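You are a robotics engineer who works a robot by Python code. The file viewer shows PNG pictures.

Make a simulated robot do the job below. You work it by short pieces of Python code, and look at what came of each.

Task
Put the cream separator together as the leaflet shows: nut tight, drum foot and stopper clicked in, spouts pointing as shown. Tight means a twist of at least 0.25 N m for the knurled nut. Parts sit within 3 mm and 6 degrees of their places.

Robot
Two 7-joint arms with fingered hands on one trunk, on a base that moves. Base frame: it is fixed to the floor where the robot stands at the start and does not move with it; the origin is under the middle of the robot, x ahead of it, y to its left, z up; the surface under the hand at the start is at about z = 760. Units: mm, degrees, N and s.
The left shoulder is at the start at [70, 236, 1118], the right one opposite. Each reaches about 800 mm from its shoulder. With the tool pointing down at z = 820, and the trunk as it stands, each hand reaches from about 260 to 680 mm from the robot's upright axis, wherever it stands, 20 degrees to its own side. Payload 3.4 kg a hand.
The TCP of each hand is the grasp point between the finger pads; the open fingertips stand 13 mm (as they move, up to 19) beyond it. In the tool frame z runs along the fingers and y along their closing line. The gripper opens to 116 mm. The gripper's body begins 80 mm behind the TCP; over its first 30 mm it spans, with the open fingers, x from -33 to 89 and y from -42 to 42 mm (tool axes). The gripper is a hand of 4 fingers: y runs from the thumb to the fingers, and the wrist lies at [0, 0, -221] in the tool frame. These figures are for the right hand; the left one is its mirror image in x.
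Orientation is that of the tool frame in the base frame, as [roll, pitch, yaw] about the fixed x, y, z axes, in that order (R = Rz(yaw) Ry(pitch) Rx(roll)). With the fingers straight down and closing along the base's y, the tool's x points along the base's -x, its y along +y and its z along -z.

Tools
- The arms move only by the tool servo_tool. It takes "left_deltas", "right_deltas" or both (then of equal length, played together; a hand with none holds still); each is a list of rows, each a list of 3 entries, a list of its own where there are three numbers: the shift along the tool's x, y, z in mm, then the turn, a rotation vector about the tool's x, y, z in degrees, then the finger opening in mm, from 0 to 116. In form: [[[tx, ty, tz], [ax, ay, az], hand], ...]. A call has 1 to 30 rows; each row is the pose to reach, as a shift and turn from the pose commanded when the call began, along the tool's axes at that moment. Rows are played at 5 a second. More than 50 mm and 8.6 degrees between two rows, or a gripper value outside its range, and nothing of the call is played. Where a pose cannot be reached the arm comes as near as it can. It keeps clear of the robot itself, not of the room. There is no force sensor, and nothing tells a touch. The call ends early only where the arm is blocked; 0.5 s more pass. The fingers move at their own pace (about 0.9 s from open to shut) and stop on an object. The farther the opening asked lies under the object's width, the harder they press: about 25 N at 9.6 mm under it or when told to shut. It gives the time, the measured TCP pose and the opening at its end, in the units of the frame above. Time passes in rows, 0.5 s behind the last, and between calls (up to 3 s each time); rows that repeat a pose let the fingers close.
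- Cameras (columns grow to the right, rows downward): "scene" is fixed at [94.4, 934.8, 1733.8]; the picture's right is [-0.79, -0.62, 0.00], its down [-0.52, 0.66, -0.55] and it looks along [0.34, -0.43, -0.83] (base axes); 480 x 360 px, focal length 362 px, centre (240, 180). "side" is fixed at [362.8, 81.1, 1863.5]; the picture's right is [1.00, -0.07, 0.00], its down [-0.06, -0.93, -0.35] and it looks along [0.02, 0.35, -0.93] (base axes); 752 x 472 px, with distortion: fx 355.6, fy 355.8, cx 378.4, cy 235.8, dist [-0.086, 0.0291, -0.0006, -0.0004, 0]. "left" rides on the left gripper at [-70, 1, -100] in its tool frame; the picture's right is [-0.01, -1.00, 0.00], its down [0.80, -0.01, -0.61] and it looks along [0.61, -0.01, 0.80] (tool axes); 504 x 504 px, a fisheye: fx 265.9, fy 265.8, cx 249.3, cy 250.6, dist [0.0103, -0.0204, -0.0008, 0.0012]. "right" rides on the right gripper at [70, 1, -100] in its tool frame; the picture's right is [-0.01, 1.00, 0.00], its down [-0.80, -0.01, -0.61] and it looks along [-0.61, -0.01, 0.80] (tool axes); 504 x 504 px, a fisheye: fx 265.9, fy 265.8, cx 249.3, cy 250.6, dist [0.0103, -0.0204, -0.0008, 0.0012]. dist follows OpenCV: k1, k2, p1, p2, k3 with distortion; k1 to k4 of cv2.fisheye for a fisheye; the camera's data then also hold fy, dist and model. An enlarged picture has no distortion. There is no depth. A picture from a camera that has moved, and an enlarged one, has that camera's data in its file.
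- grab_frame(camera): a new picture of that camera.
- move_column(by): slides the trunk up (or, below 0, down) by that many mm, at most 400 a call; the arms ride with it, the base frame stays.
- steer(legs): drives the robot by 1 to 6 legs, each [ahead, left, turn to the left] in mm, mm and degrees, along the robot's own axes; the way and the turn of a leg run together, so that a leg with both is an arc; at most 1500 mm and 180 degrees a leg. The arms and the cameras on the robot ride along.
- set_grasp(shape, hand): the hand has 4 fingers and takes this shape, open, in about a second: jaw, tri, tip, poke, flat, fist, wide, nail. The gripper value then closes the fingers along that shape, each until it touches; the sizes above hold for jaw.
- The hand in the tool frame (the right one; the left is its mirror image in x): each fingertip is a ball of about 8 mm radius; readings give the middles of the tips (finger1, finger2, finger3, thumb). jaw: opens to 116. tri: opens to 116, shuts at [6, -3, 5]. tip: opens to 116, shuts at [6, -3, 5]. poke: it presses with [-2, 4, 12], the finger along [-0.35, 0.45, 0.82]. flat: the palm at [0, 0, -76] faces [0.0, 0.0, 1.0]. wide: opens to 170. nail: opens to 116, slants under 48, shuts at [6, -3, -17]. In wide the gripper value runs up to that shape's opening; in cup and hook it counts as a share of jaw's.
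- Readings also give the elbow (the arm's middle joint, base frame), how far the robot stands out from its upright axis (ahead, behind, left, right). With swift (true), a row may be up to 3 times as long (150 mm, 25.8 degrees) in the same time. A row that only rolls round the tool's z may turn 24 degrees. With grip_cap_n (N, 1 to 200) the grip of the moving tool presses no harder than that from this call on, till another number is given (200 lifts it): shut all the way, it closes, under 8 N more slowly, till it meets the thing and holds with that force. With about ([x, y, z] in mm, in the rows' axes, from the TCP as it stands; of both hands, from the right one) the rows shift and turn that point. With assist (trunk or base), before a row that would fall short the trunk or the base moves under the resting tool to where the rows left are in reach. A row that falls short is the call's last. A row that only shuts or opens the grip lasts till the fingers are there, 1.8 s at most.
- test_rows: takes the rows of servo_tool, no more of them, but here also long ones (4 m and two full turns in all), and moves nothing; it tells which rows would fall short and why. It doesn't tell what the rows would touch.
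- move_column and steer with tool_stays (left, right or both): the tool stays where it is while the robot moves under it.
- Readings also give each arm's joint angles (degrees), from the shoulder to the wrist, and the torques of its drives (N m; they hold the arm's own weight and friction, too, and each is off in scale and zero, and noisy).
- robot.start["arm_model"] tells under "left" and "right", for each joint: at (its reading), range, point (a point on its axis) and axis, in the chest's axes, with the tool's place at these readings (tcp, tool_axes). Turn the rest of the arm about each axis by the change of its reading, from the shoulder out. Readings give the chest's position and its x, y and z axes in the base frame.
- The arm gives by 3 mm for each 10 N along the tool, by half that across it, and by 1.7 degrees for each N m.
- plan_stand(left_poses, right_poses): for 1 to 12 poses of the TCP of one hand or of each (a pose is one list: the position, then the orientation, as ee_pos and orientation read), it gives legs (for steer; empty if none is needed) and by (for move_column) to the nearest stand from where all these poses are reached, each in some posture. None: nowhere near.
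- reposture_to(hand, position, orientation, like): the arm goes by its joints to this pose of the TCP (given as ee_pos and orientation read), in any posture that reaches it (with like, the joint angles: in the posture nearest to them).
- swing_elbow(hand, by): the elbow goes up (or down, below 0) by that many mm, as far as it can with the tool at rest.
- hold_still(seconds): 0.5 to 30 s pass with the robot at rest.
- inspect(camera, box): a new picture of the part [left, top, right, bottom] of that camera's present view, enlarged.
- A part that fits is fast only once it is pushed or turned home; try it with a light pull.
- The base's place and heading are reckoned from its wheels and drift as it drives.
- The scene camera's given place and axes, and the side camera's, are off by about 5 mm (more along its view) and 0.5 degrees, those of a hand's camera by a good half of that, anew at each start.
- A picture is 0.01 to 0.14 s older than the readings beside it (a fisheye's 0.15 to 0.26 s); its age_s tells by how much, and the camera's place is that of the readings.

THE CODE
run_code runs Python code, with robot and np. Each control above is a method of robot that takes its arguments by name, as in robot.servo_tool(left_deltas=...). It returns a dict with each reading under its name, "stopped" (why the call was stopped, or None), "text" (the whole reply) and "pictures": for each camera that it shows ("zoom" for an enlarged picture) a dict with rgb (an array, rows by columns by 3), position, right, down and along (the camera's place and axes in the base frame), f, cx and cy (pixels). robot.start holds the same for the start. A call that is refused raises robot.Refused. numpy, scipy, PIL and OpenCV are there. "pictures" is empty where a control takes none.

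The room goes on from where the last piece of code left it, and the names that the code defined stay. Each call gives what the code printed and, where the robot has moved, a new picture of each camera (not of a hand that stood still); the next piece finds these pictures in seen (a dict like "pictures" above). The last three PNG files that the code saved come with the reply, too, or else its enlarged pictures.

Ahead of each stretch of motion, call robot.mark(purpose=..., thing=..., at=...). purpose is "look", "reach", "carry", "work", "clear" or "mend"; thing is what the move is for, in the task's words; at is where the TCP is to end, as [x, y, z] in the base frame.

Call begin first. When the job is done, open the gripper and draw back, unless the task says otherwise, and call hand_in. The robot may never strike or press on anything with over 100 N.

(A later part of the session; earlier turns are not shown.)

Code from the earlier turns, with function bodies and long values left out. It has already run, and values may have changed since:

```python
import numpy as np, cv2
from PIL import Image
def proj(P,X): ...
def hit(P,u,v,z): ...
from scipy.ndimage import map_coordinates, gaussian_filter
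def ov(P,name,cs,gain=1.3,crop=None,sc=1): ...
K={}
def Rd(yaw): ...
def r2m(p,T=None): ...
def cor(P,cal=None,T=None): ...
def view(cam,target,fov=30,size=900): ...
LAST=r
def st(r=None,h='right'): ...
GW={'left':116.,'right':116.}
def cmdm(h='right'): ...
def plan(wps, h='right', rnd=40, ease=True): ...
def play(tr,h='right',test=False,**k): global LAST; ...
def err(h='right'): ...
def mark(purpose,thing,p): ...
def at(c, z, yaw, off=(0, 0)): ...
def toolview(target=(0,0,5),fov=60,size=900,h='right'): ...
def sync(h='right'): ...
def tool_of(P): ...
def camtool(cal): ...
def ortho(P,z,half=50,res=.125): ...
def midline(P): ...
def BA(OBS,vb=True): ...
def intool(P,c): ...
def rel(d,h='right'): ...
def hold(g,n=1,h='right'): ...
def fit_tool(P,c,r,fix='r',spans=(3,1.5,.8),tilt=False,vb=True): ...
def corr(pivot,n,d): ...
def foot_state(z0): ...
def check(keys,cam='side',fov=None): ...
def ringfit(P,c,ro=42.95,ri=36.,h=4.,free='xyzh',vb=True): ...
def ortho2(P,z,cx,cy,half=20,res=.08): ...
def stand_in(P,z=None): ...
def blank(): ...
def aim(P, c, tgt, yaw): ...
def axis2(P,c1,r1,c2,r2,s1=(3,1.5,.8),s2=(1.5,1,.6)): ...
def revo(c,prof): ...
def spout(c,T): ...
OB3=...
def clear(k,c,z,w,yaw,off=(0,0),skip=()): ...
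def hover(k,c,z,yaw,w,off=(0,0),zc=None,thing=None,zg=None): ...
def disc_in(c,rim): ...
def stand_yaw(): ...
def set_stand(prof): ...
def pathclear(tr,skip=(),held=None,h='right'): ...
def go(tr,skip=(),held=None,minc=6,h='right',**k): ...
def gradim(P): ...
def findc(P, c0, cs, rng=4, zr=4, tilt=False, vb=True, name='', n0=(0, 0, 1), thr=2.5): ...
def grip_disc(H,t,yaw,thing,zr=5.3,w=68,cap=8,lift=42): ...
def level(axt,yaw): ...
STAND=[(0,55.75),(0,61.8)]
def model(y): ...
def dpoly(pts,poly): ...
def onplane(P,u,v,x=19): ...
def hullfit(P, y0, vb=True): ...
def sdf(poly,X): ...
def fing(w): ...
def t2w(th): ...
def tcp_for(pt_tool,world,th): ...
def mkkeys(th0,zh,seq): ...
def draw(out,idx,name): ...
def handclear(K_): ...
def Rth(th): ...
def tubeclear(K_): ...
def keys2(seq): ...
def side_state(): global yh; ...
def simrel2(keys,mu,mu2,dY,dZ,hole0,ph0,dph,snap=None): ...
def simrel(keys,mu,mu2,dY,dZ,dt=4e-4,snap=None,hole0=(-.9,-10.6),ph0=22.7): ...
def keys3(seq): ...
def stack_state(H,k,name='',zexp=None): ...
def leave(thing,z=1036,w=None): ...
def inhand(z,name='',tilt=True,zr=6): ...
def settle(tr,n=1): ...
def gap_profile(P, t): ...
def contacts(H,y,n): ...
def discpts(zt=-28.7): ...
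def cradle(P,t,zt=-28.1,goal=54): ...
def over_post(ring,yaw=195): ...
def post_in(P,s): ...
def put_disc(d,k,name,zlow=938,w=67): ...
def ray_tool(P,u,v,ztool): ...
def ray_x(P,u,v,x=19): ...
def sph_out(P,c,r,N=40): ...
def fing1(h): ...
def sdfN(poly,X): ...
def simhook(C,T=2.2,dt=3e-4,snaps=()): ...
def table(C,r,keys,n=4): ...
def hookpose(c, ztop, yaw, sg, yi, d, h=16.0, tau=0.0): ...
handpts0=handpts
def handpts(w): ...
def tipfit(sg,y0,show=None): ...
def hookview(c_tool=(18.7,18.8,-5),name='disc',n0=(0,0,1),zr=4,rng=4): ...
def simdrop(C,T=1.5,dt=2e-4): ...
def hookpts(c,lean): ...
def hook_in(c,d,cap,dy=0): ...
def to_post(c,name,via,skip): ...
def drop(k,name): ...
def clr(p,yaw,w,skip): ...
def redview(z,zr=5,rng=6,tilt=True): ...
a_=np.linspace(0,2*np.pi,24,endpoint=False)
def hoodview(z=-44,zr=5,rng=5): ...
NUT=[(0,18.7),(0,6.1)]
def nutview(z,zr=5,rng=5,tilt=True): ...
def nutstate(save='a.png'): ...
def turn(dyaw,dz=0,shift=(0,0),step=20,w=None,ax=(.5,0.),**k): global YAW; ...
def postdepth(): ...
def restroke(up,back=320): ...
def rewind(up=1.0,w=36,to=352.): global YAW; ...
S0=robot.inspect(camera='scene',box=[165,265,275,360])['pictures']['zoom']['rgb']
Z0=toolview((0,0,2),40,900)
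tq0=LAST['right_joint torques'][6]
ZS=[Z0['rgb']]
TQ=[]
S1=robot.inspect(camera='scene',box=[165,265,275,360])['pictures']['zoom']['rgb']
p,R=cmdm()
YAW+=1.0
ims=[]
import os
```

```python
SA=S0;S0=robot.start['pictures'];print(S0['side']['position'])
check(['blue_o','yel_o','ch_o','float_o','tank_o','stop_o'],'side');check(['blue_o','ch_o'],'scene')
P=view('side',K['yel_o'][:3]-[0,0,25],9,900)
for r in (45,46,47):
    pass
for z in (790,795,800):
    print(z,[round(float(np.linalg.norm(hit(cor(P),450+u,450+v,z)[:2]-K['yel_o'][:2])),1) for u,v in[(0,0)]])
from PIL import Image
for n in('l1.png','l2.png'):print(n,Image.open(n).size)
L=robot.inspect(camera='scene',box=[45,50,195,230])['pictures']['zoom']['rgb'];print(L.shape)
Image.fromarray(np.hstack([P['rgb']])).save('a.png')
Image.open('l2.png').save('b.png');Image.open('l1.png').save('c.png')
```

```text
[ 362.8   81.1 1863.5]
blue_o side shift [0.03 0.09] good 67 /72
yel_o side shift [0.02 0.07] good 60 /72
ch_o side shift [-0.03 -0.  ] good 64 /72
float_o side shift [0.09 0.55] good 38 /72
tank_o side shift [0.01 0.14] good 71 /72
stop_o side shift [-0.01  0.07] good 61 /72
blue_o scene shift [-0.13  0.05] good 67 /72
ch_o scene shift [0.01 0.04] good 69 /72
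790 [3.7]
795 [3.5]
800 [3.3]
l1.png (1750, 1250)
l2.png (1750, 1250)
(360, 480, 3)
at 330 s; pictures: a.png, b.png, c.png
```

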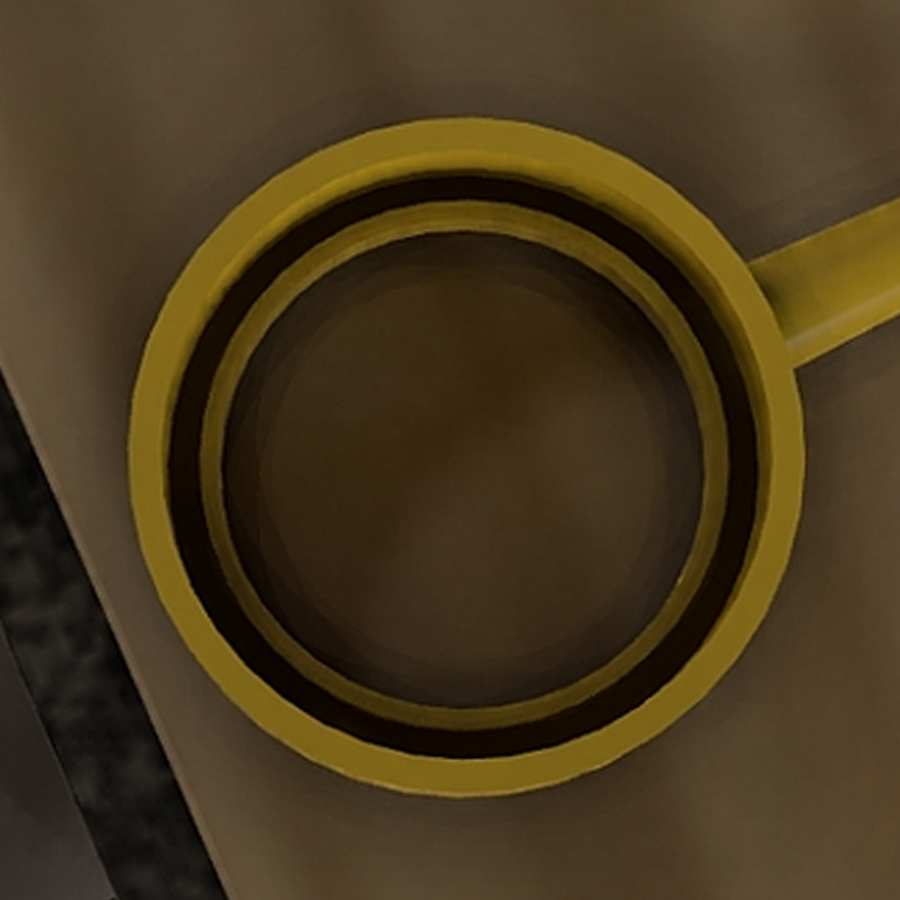

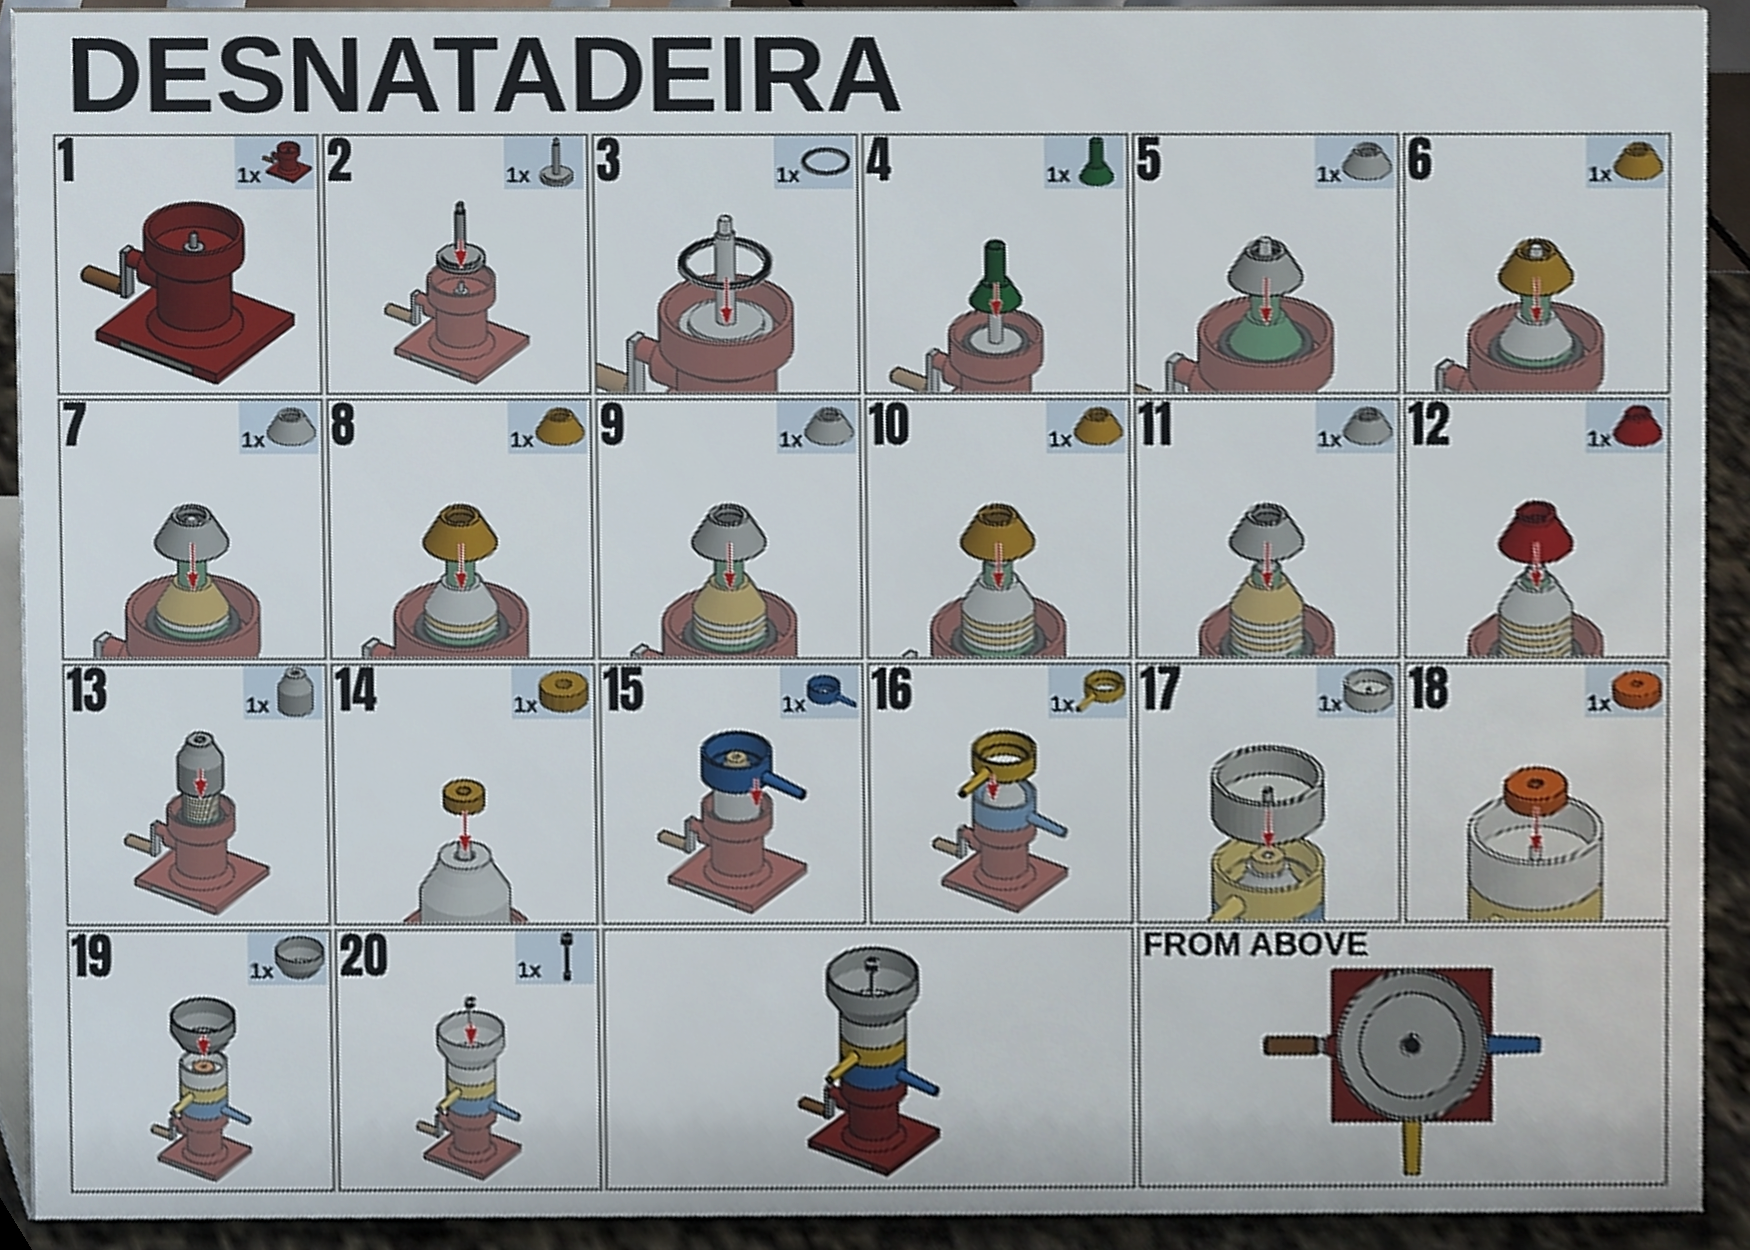

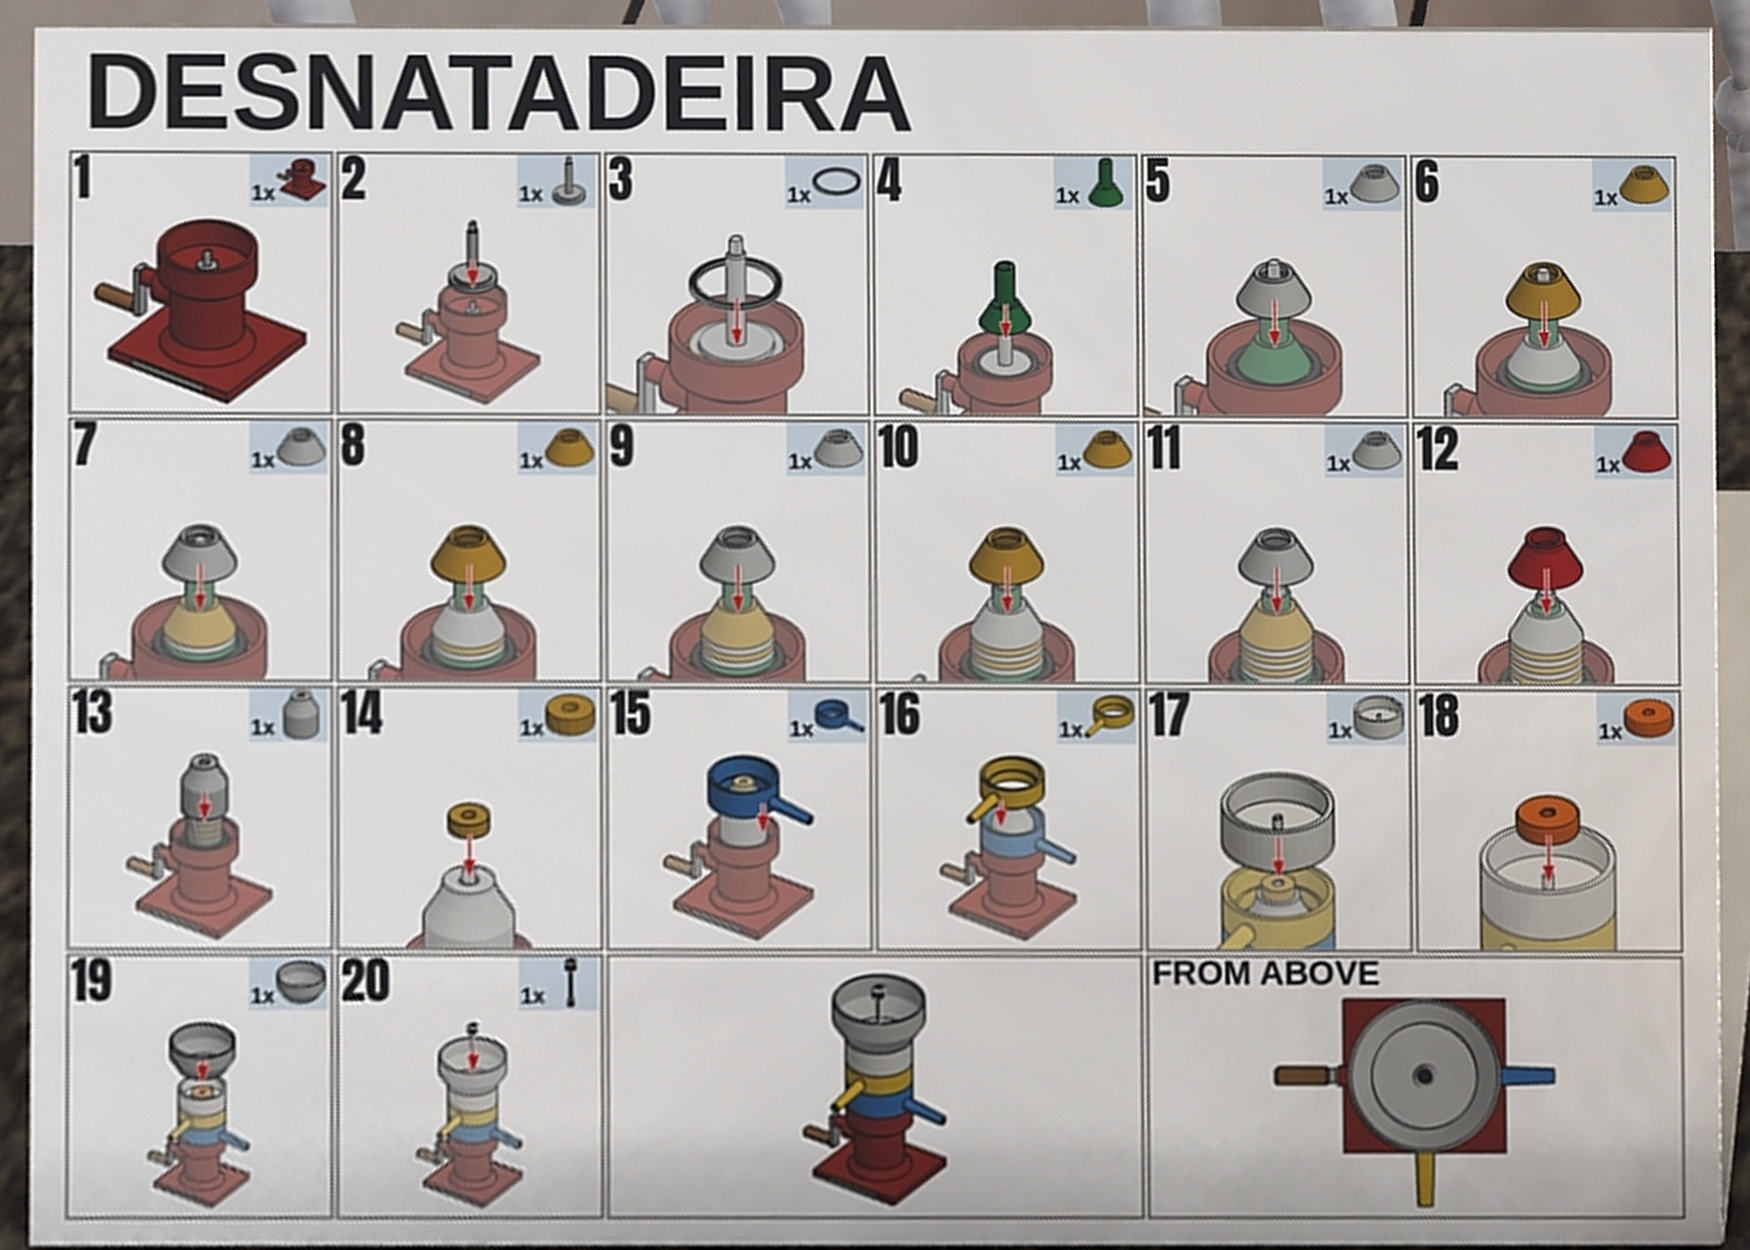

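```python
r=robot.grab_frame(camera='left');PL=r['pictures']['left']
pl=np.array(LAST['left_ee_pos'])
a=view('side',r2m(pl)+[0,0,40],22,900)['rgb']
Image.fromarray(np.hstack([cv2.resize(PL['rgb'],(900,900),interpolation=cv2.INTER_CUBIC),a])).save('a.png')
```

```text
at 330 s; pictures: a.png
```

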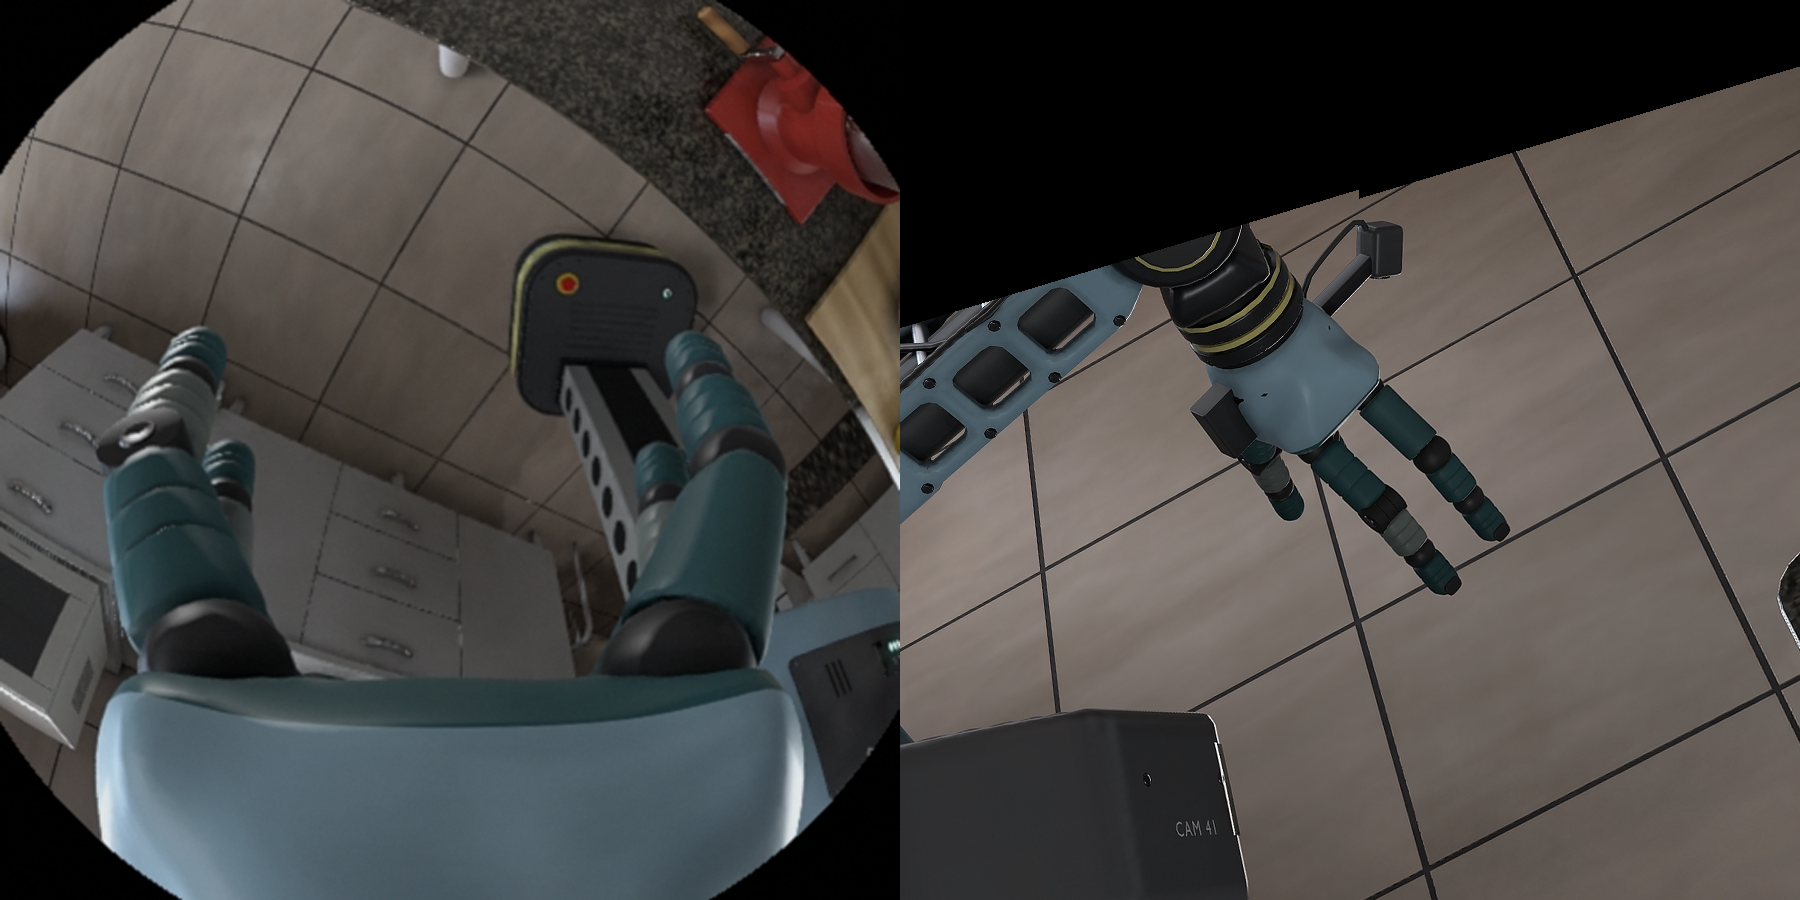

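```python
def fray(u,v,left=True):
    Kf=np.array([[265.9,0,249.3],[0,265.8,250.6],[0,0,1]]);q=cv2.fisheye.undistortPoints(np.array([[[u,v]]],float),Kf,np.array([0.0103,-0.0204,-0.0008,0.0012]))[0,0]
    if left: c=np.array([-70,1,-100.]);d=np.array([.61,-.01,.8])+q[0]*np.array([-.01,-1,0])+q[1]*np.array([.8,-.01,-.61])
    else: c=np.array([70,1,-100.]);d=np.array([-.61,-.01,.8])+q[0]*np.array([-.01,1,0])+q[1]*np.array([-.8,-.01,-.61])
    return c,d
for n,(u,v) in dict(tipR=(693,355),dipR=(708,397),pipR=(737,465),baseR=(680,665),tipL=(198,350),dipL=(183,385),pipL=(155,450),baseL=(218,660)).items():
    c,d=fray(u*504/900,v*504/900);print(n,(c+d*(-19-c[0])/d[0]).round(1))
```

```text
tipR [-19.  -69.   10.6]
dipR [-19.  -62.  -12.5]
pipR [-19.  -56.3 -38. ]
baseR [-19.  -28.5 -77. ]
tipL [-19.   68.8  10.9]
dipL [-19.   63.5  -8.9]
pipL [-19.   57.6 -34.7]
baseL [-19.   27.9 -76.4]
at 330 s; pictures: none, as the robot has not moved
```

```python
mark('clear','knurled nut',cmdm()[0])
LAST=robot.set_grasp(shape='wide',hand='right');GW['right']=170;st();print(err('right'))
H=toolview((10,0,45),60,1000);s=findc(H,K['stand_o'],STAND,rng=8,name='stand');th=findc(H,s[:3]+[0,0,86],[(0,24.),(-39,41.9)],rng=3,zr=3,name='hood');tn=findc(H,s[:3]+[0,0,100],NUT,rng=3,zr=3,name='nut')
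B=robot.grab_frame(camera='right')['pictures']['right']['rgb']
Image.fromarray(np.hstack([H['rgb'],cv2.resize(B,(1000,1000),interpolation=cv2.INTER_CUBIC)])).save('a.png')
```

```text
t 330.9 stop None map [ 282.1  775.2 1014. ] rpy [ 1.797e+02 -1.000e-01 -1.169e+02] w 167.8 [[18.8, 85.7, -5.9], [-19.4, 89.5, -9.0], [-19.5, -86.7, -7.6], [18.9, -90.1, -8.9]] q [83.1, 3.7, -73.9, 62.8, 76.9, -100.3, -47.1] chest [-60.2, 371.8, 1213.5]
(array([ 1.41232012,  0.5086981 , -0.10487312]), array([-0.00253457,  0.29256239,  0.13154939]))
stand map [279.4 774.  908.1] in tool [  0.88   1.3  104.66] tilt [0. 0.] inl 138 / 240 score 2.76
hood map [278.1 773.8 993.8] in tool [ 2.03  2.65 19.01] tilt [0. 0.] inl 149 / 240 score 2.76
nut map [ 279.2  774.3 1007.8] in tool [1.1  1.98 5.01] tilt [0. 0.] inl 163 / 240 score 3.86
at 331 s; pictures: scene, right, side, a.png
```

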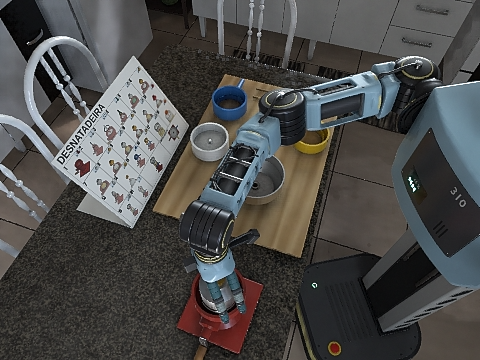

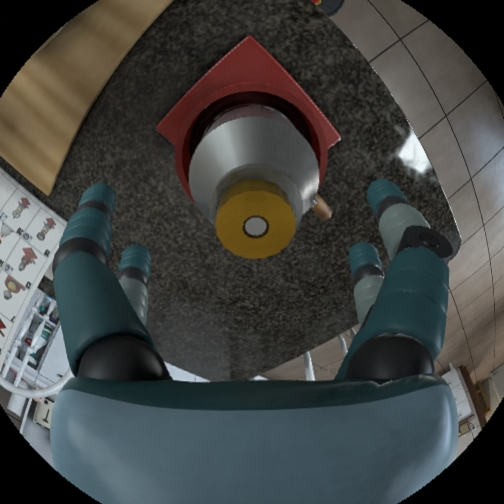

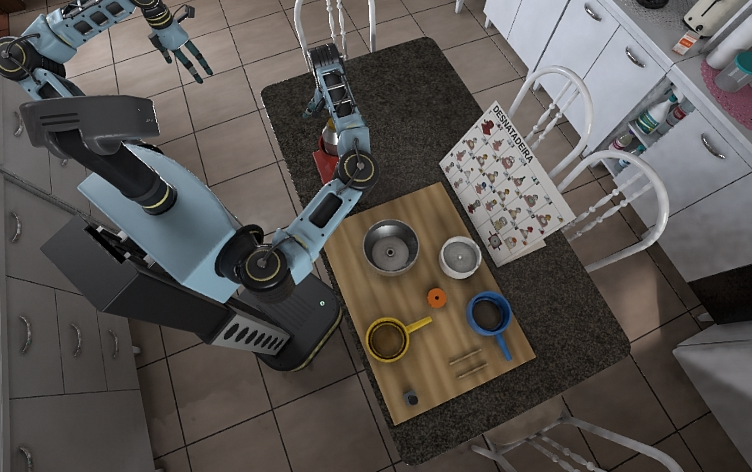

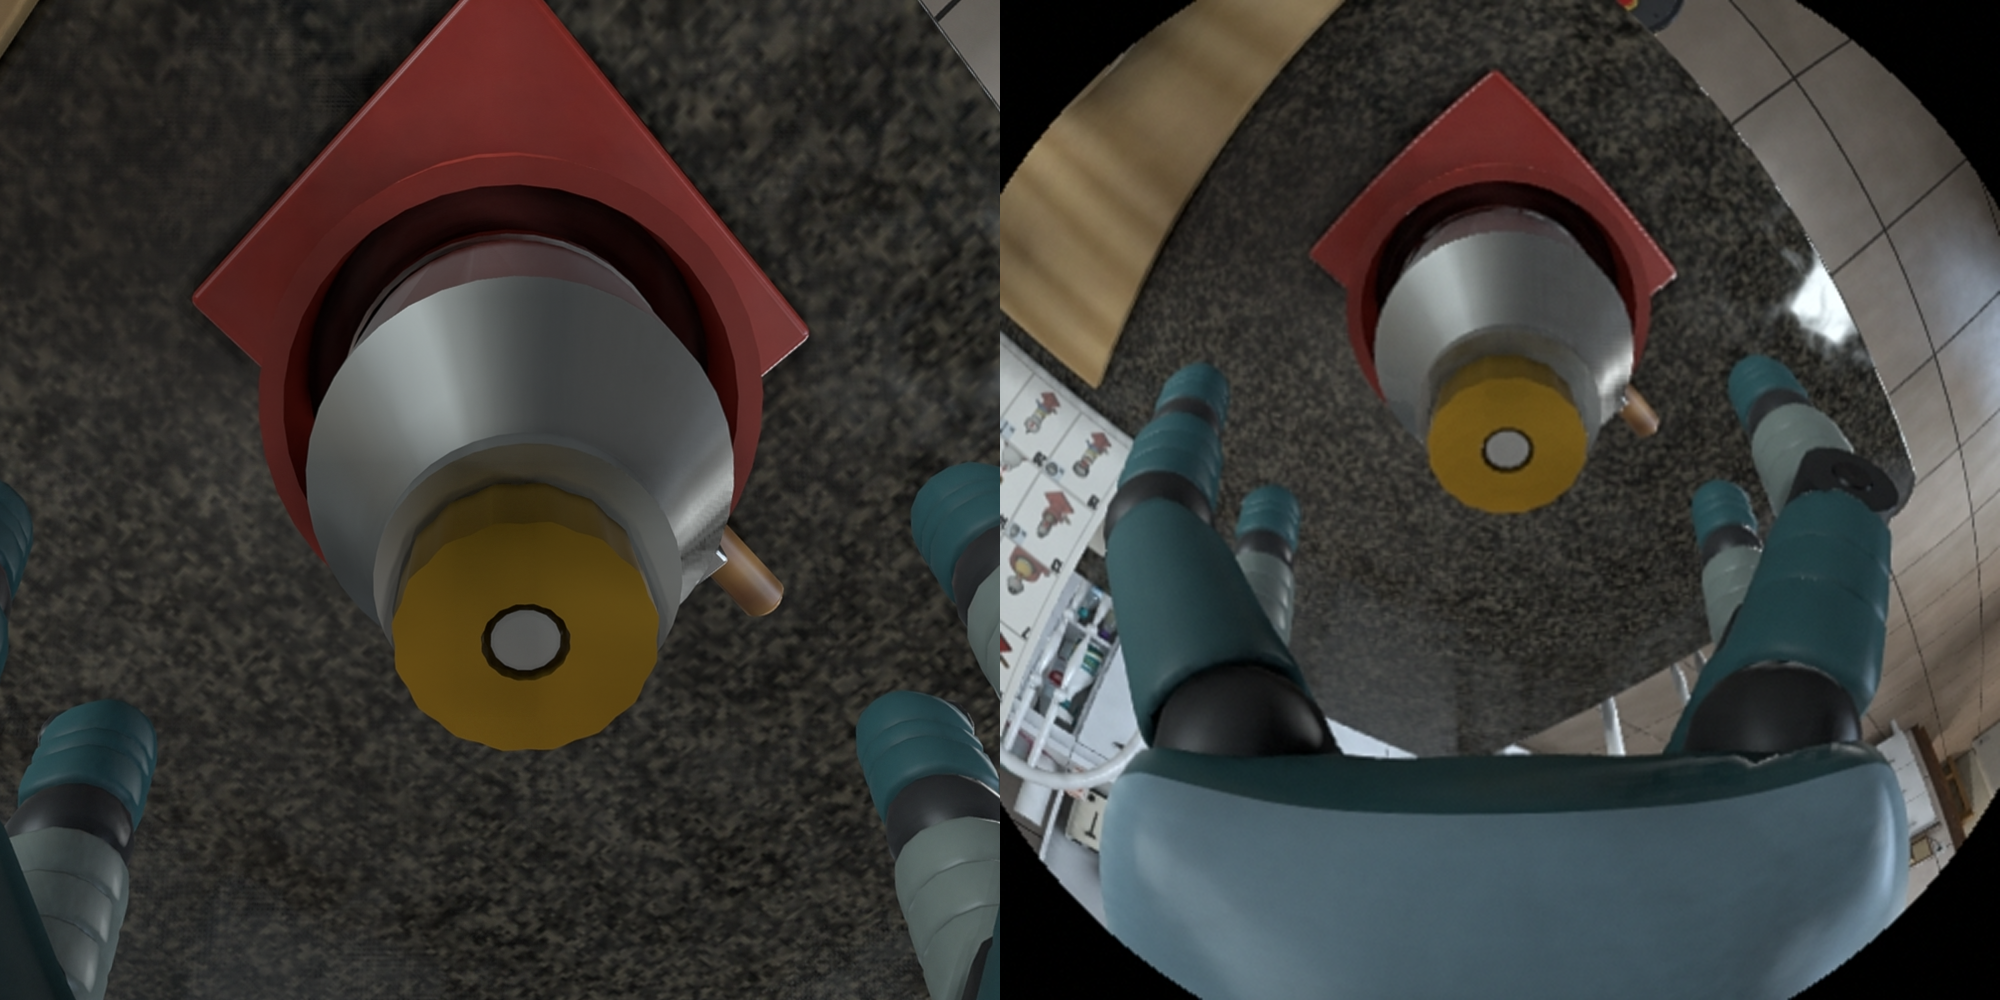

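```python
handpts1=handpts
def handpts(w):
    if w<=92: return handpts1(w)
    B=np.array([28,-77.]);J=np.array([[57,-36],[62.5,-11],[66,5.]])
    if w<116:
        f=(w-92)/24;J=J*f+(1-f)*np.array([[52,-42],[54.6,-12.8],[54,5.]])
    else:
        a=np.radians((w-116)*21.5/54);J=B+(J-B)@np.array([[np.cos(a),-np.sin(a)],[np.sin(a),np.cos(a)]])
    S=[]
    for x in(19,-19):
        for s in(1,-1):
            for a,b,r0,r1,n in((J[2],J[1],8,8.6,4),(J[1],J[0],8.8,10.5,6),(J[0],B,12,12.5,7)):
                for t in np.linspace(0,1,n):q=a+t*(b-a);S.append((np.array([x,s*q[0],q[1]]),r0+t*(r1-r0)))
    return S+[s for s in handpts0(w) if s[0][2]<-90]
print(handpts(170)[0],handpts(140)[0])
DRUM=[(44,910),(42,956),(24,994.5),(18.7,995),(18.7,1009),(0.1,1009)]
set_stand(DRUM)
cb=np.r_[K['blue_o'][:2]+[-2.2,-.6],0];p,R=cmdm()
tr=settle(plan([(p+[0,0,35],None,170,20),((500,490,1010),250,150),(cb+[0,0,900],255,142),(cb+[0,0,858],255,142,22)],rnd=[25,80,35]),2)
print(len(tr),pathclear(tr));play(tr,test=True)
```

```text
(array([ 19.        ,  93.40896817, -14.63280604]), np.float64(8.0)) (array([19.        , 79.08507025, -2.44588812]), np.float64(8.0))
23 {'stand': (34.6, 4), 'blue': (32.9, 20)}
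23 rows: every row is in reach
right fingertips at the last pose, as now bent (base frame): [[606.0, 230.0, 864.0], [612.0, 267.0, 866.0], [782.0, 224.0, 863.0], [776.0, 186.0, 866.0]]
at 331 s; pictures: scene, side
```

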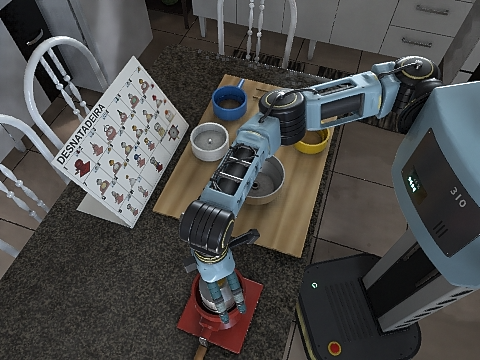

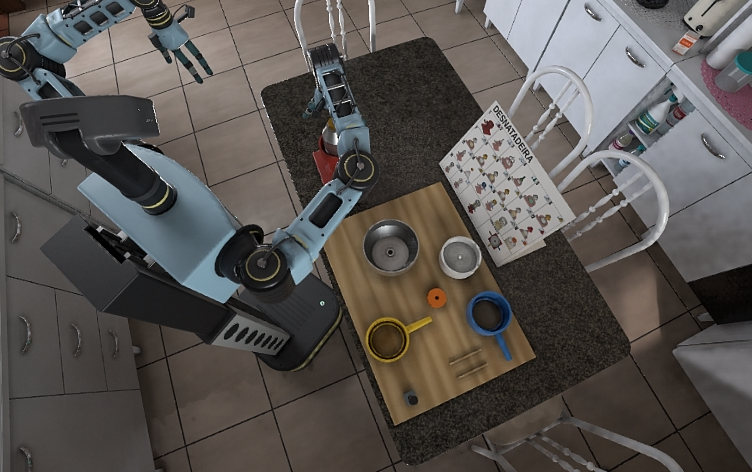

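```python
tr=settle(plan([(p+[0,0,35],None,170,20),((500,490,1010),250,150),(cb+[0,0,885],255,142),(cb+[0,0,832],255,142,20)],rnd=[25,80,35]),2)
mark('reach','blue spout',cb+[0,0,824]);go(tr)
RING=[(0,61.8),(0,55.75)]
def ringview(c,name,tilt=False,rng=6,zr=5,fov=95,tgt=(12,0,0),cs=RING):
    P=toolview(tgt,fov,1200);t=findc(P,c,cs,rng=rng,zr=zr,tilt=tilt,name=name);return P,t
P,t=ringview(K['blue_o'],'blue');ov(P,'a.png',findc.cs)
```

```text
clearance {'stand': (34.6, 4), 'blue': (13.1, 23)}
t 336.8 stop None map [695.3 214.  830.3] rpy [ 1.797e+02 -1.000e-01 -1.051e+02] w 141.7 [[18.8, 79.4, -3.4], [-19.9, 79.4, -2.7], [-19.2, -79.4, -3.4], [18.8, -78.7, -3.6]] q [54.4, 74.8, -77.8, 45.5, 99.8, -68.1, -148.1] chest [-57.8, 370.8, 1215.9]
   meas-cmd [ 1.36 -0.15 -1.74] [-0.07  0.3  -0.07] rows 24
blue map [695.5 214.3 825.6] in tool [-0.88 -0.01  4.9 ] tilt [0. 0.] inl 218 / 240 score 3.58
at 337 s; pictures: scene, right, side, a.png
```

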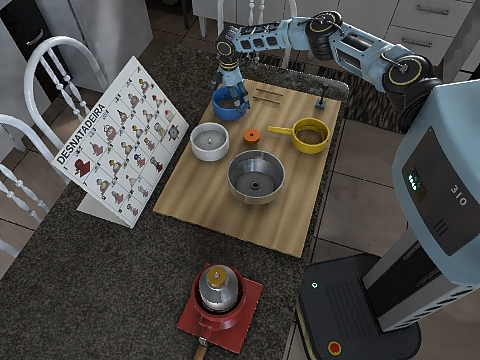

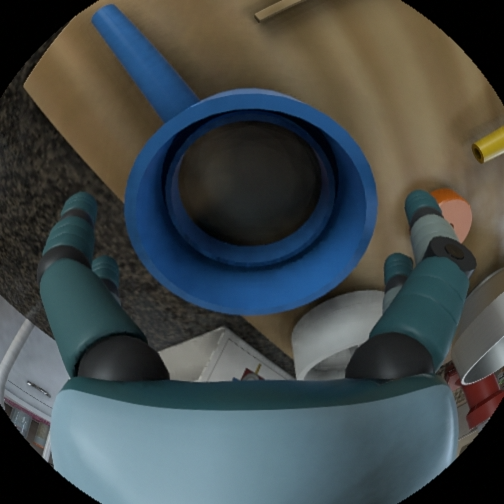

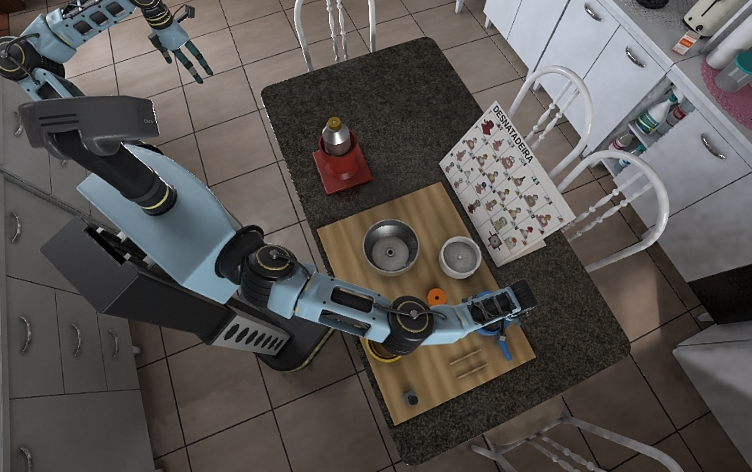

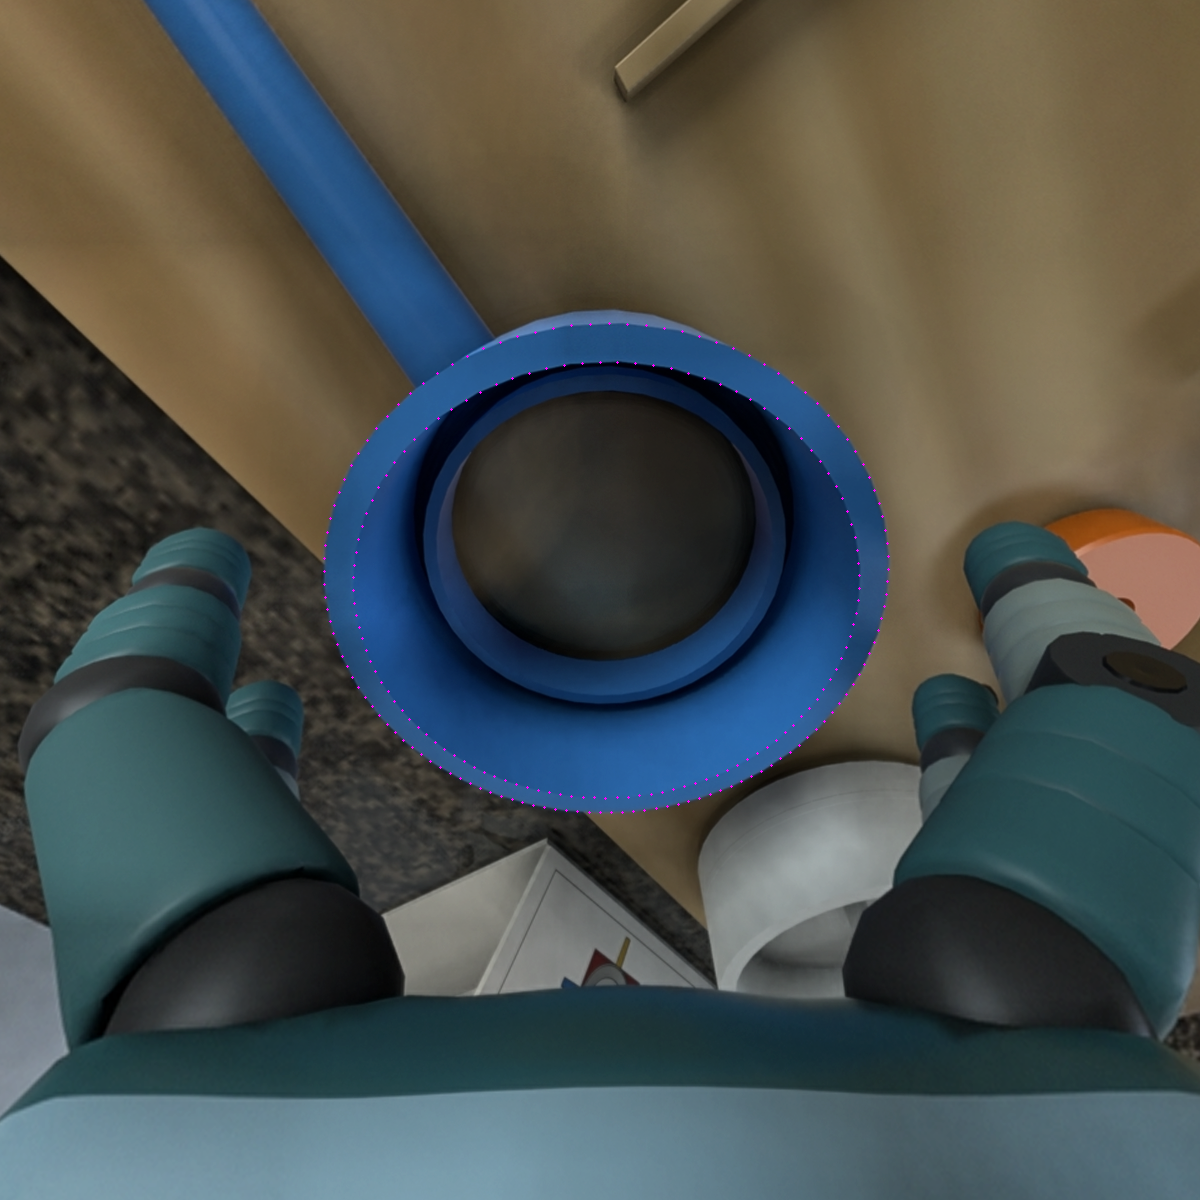

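```python
g=aim(P,t,(0.7,0,-3),255);print(g,cmdm()[0])
mark('reach','blue spout',g)
play(plan([(g,255,130,5)],ease=False)+[(g,Rd(255),118),(g,Rd(255),100),(g,Rd(255),100)],grip_cap_n=20)
P1,t1=ringview(t,'blue gripped',tilt=True)
mark('carry','blue spout',g+[0,0,10])
play(settle(plan([(g+[0,0,10],None,None,5)],ease=False),2))
P2,t2=ringview(t1[:3]+[0,0,10],'blue lifted',tilt=True,zr=11);ov(P2,'a.png',findc.cs)
```

```text
[694.32477004 215.6137321  824.09648531] [693.93077657 214.10290368 832.        ]
t 338.9 stop None map [695.4 215.4 825.4] rpy [ 179.7   -0.  -105.1] w 113.8 [[19.3, 65.1, 4.0], [-19.6, 64.0, 5.4], [-19.6, -64.6, 4.9], [19.3, -64.0, 5.6]] q [53.8, 73.5, -77.7, 43.8, 100.1, -67.5, -148.6] chest [-58.1, 370.9, 1216.0]
   meas-cmd [ 1.09 -0.17  1.26] [ 0.03  0.27 -0.07] rows 5
blue gripped map [694.1 213.3 825.6] in tool [ 1.74  0.34 -2.05] tilt [0.1 0.1] inl 198 / 240 score 3.56
t 339.8 stop None map [694.8 214.6 833. ] rpy [ 1.796e+02 -1.000e-01 -1.051e+02] w 113.8 [[19.3, 65.1, 4.0], [-19.6, 64.0, 5.4], [-19.6, -64.6, 4.9], [19.3, -64.0, 5.6]] q [54.5, 74.7, -77.4, 45.6, 99.3, -68.4, -147.8] chest [-57.6, 370.7, 1215.9]
   meas-cmd [ 0.47 -1.05 -1.14] [-0.04  0.39 -0.07] rows 4
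blue lifted map [693.6 213.8 832.7] in tool [ 1.76  0.4  -1.83] tilt [0.1 0.4] inl 203 / 240 score 3.52
at 340 s; pictures: scene, right, side, a.png
```

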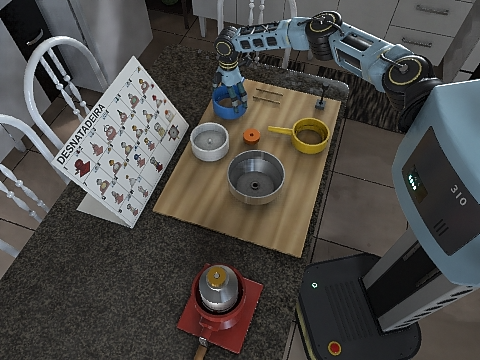

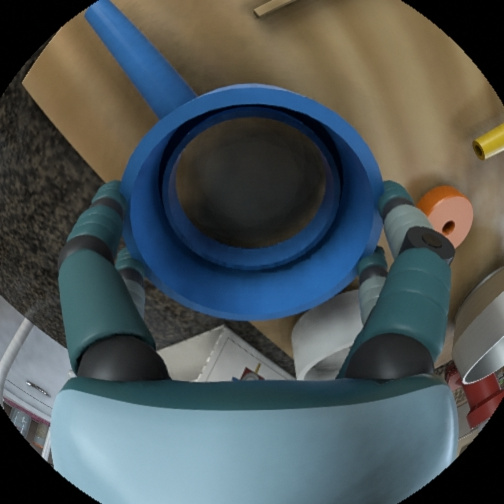

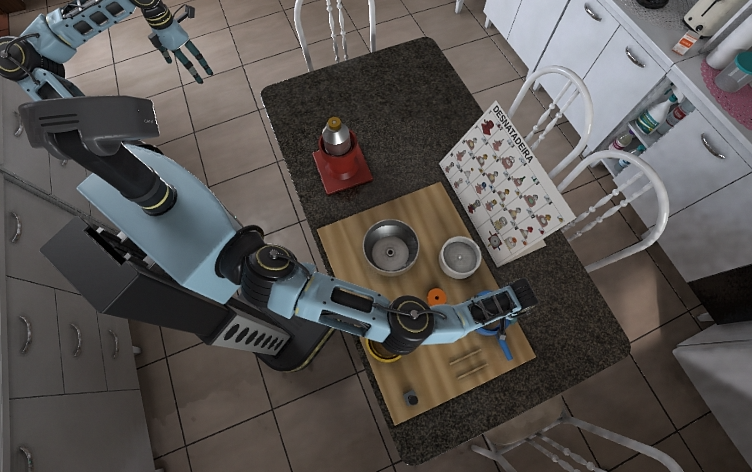

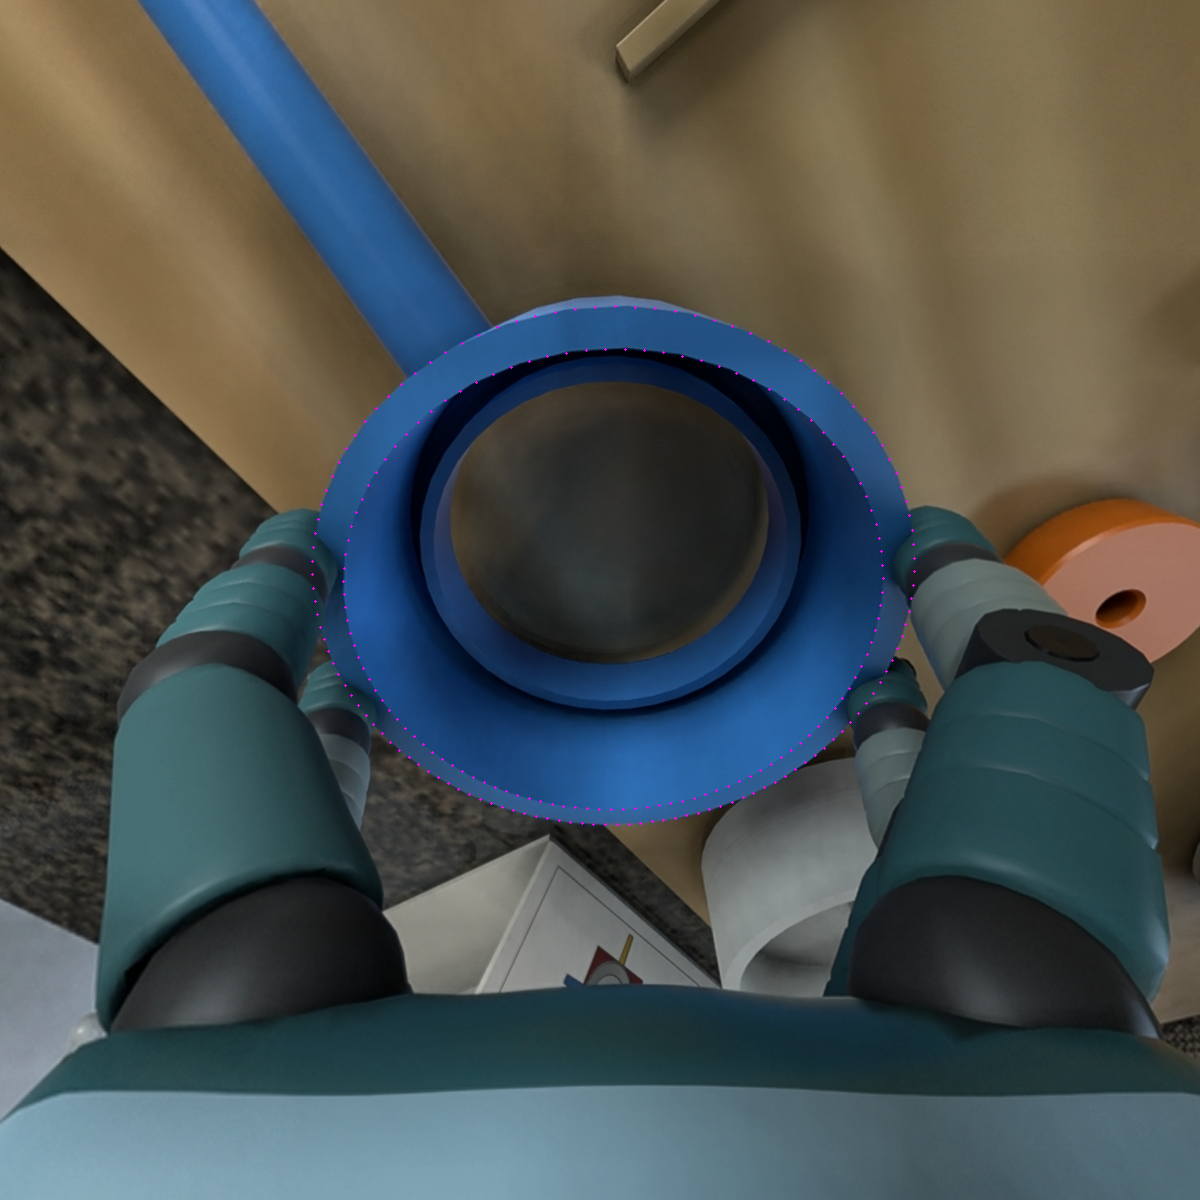

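```python
def spout_dir(P,c_map,col,ztip,zroot,guess,rr=(72,135),vb=True):
    # direction (deg, map) of the spout tube about the ring centre from its silhouette; c_map = rim centre
    Q=cor(P);im=P['rgb'].astype(float);out=[]
    for r in np.arange(rr[0],rr[1],4.):
        z=c_map[2]-(zroot+(ztip-zroot)*(r-62)/80);s=np.arange(-22,22.01,.1);a=np.radians(guess)
        X=np.c_[c_map[0]+r*np.cos(a)-s*np.sin(a),c_map[1]+r*np.sin(a)+s*np.cos(a),np.full(len(s),z)];uv=proj(Q,X)
        if uv.min()<1 or uv.max()>im.shape[0]-2: continue
        v=np.stack([map_coordinates(im[...,k],[uv[:,1],uv[:,0]],order=1) for k in range(3)],1);v=v/(v.sum(1,keepdims=True)+1e-6)
        m=(v[:,2]>.42) if col=='blue' else (v[:,2]<.13)
        if m.sum()>90 and not m[0] and not m[-1]: out.append((r,s[m].mean(),m.sum()*.1))
    o=np.array(out)
    if len(o)<2: print('spout not seen');return None
    d=guess+np.degrees(np.arctan2(o[:,1],o[:,0]))
    if vb: print('spout dir',d.round(1),'width',o[:,2].round(0))
    return float(np.median(d))
def tyaw(P): R=tool_of(P)[1];return float(np.degrees(np.arctan2(R[1,0],R[0,0])))
Ps=toolview((85,-55,30),60,1000);ts=findc(P2,t2,RING,vb=False)
pP,RP=tool_of(Ps);cT=intool(P2,t2);cm=pP+RP@cT
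d=spout_dir(Ps,cm,'blue',38.2,26.5,-72.3);print(d,tyaw(Ps),'spout-tool',(d-tyaw(Ps))%360)
SREL=(d-tyaw(Ps))%360;yb=(-73.6-SREL)%360;print('place yaw',yb)
def ringpts(cT,h,rel=None,zt=38):
    X=[np.c_[cT[0]+r*np.cos(a_),cT[1]+r*np.sin(a_),np.full(24,cT[2]+z)] for r,z in((62,0),(62,h/2),(62,h-6),(55,h),(45.5,h))]
    if rel is not None:
        u=np.array([np.cos(np.radians(rel)),-np.sin(np.radians(rel))]);v=np.array([-u[1],u[0]])
        X+=[np.array([np.r_[cT[:2]+u*r+v*s,cT[2]+zt-12*(142-r)/80+dz] for r in np.linspace(62,145,10) for s,dz in((10,0),(-10,0),(0,10))])]
    return np.vstack(X)
held=ringpts(cT,56,SREL);del OB3['blue']
xy=over_post(cT-[.7,0,0],yb);p,R=cmdm()
tr=settle(plan([(p+[0,0,60],None,None,30),((500,490,1060),yb,None),(np.r_[xy+[35,-45],1083],yb,None),(np.r_[xy,1083],yb,None,25),(np.r_[xy,1030],yb,None,18)],rnd=[40,80,25,10]),2)
print(len(tr),pathclear(tr,held=held));play(tr,test=True)
Image.fromarray(Ps['rgb']).save('a.png')
```

```text
spout dir [-72.3 -72.2 -72.1 -72.  -71.9 -71.9 -71.9 -71.8 -71.7 -71.7 -71.7 -71.6
 -71.6 -71.6 -71.5 -71.5] width [20. 20. 20. 19. 19. 19. 18. 18. 18. 18. 17. 17. 17. 16. 16. 16.]
-71.78104681166748 -105.04813707652839 spout-tool 33.26709026486091
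place yaw 253.1329097351391
26 {'stand': (10.0, 23)}
26 rows: every row is in reach
right fingertips at the last pose, as now bent (base frame): [[206.0, 782.0, 1026.0], [217.0, 818.0, 1025.0], [341.0, 782.0, 1025.0], [330.0, 746.0, 1025.0]]
at 340 s; pictures: scene, side, a.png
```

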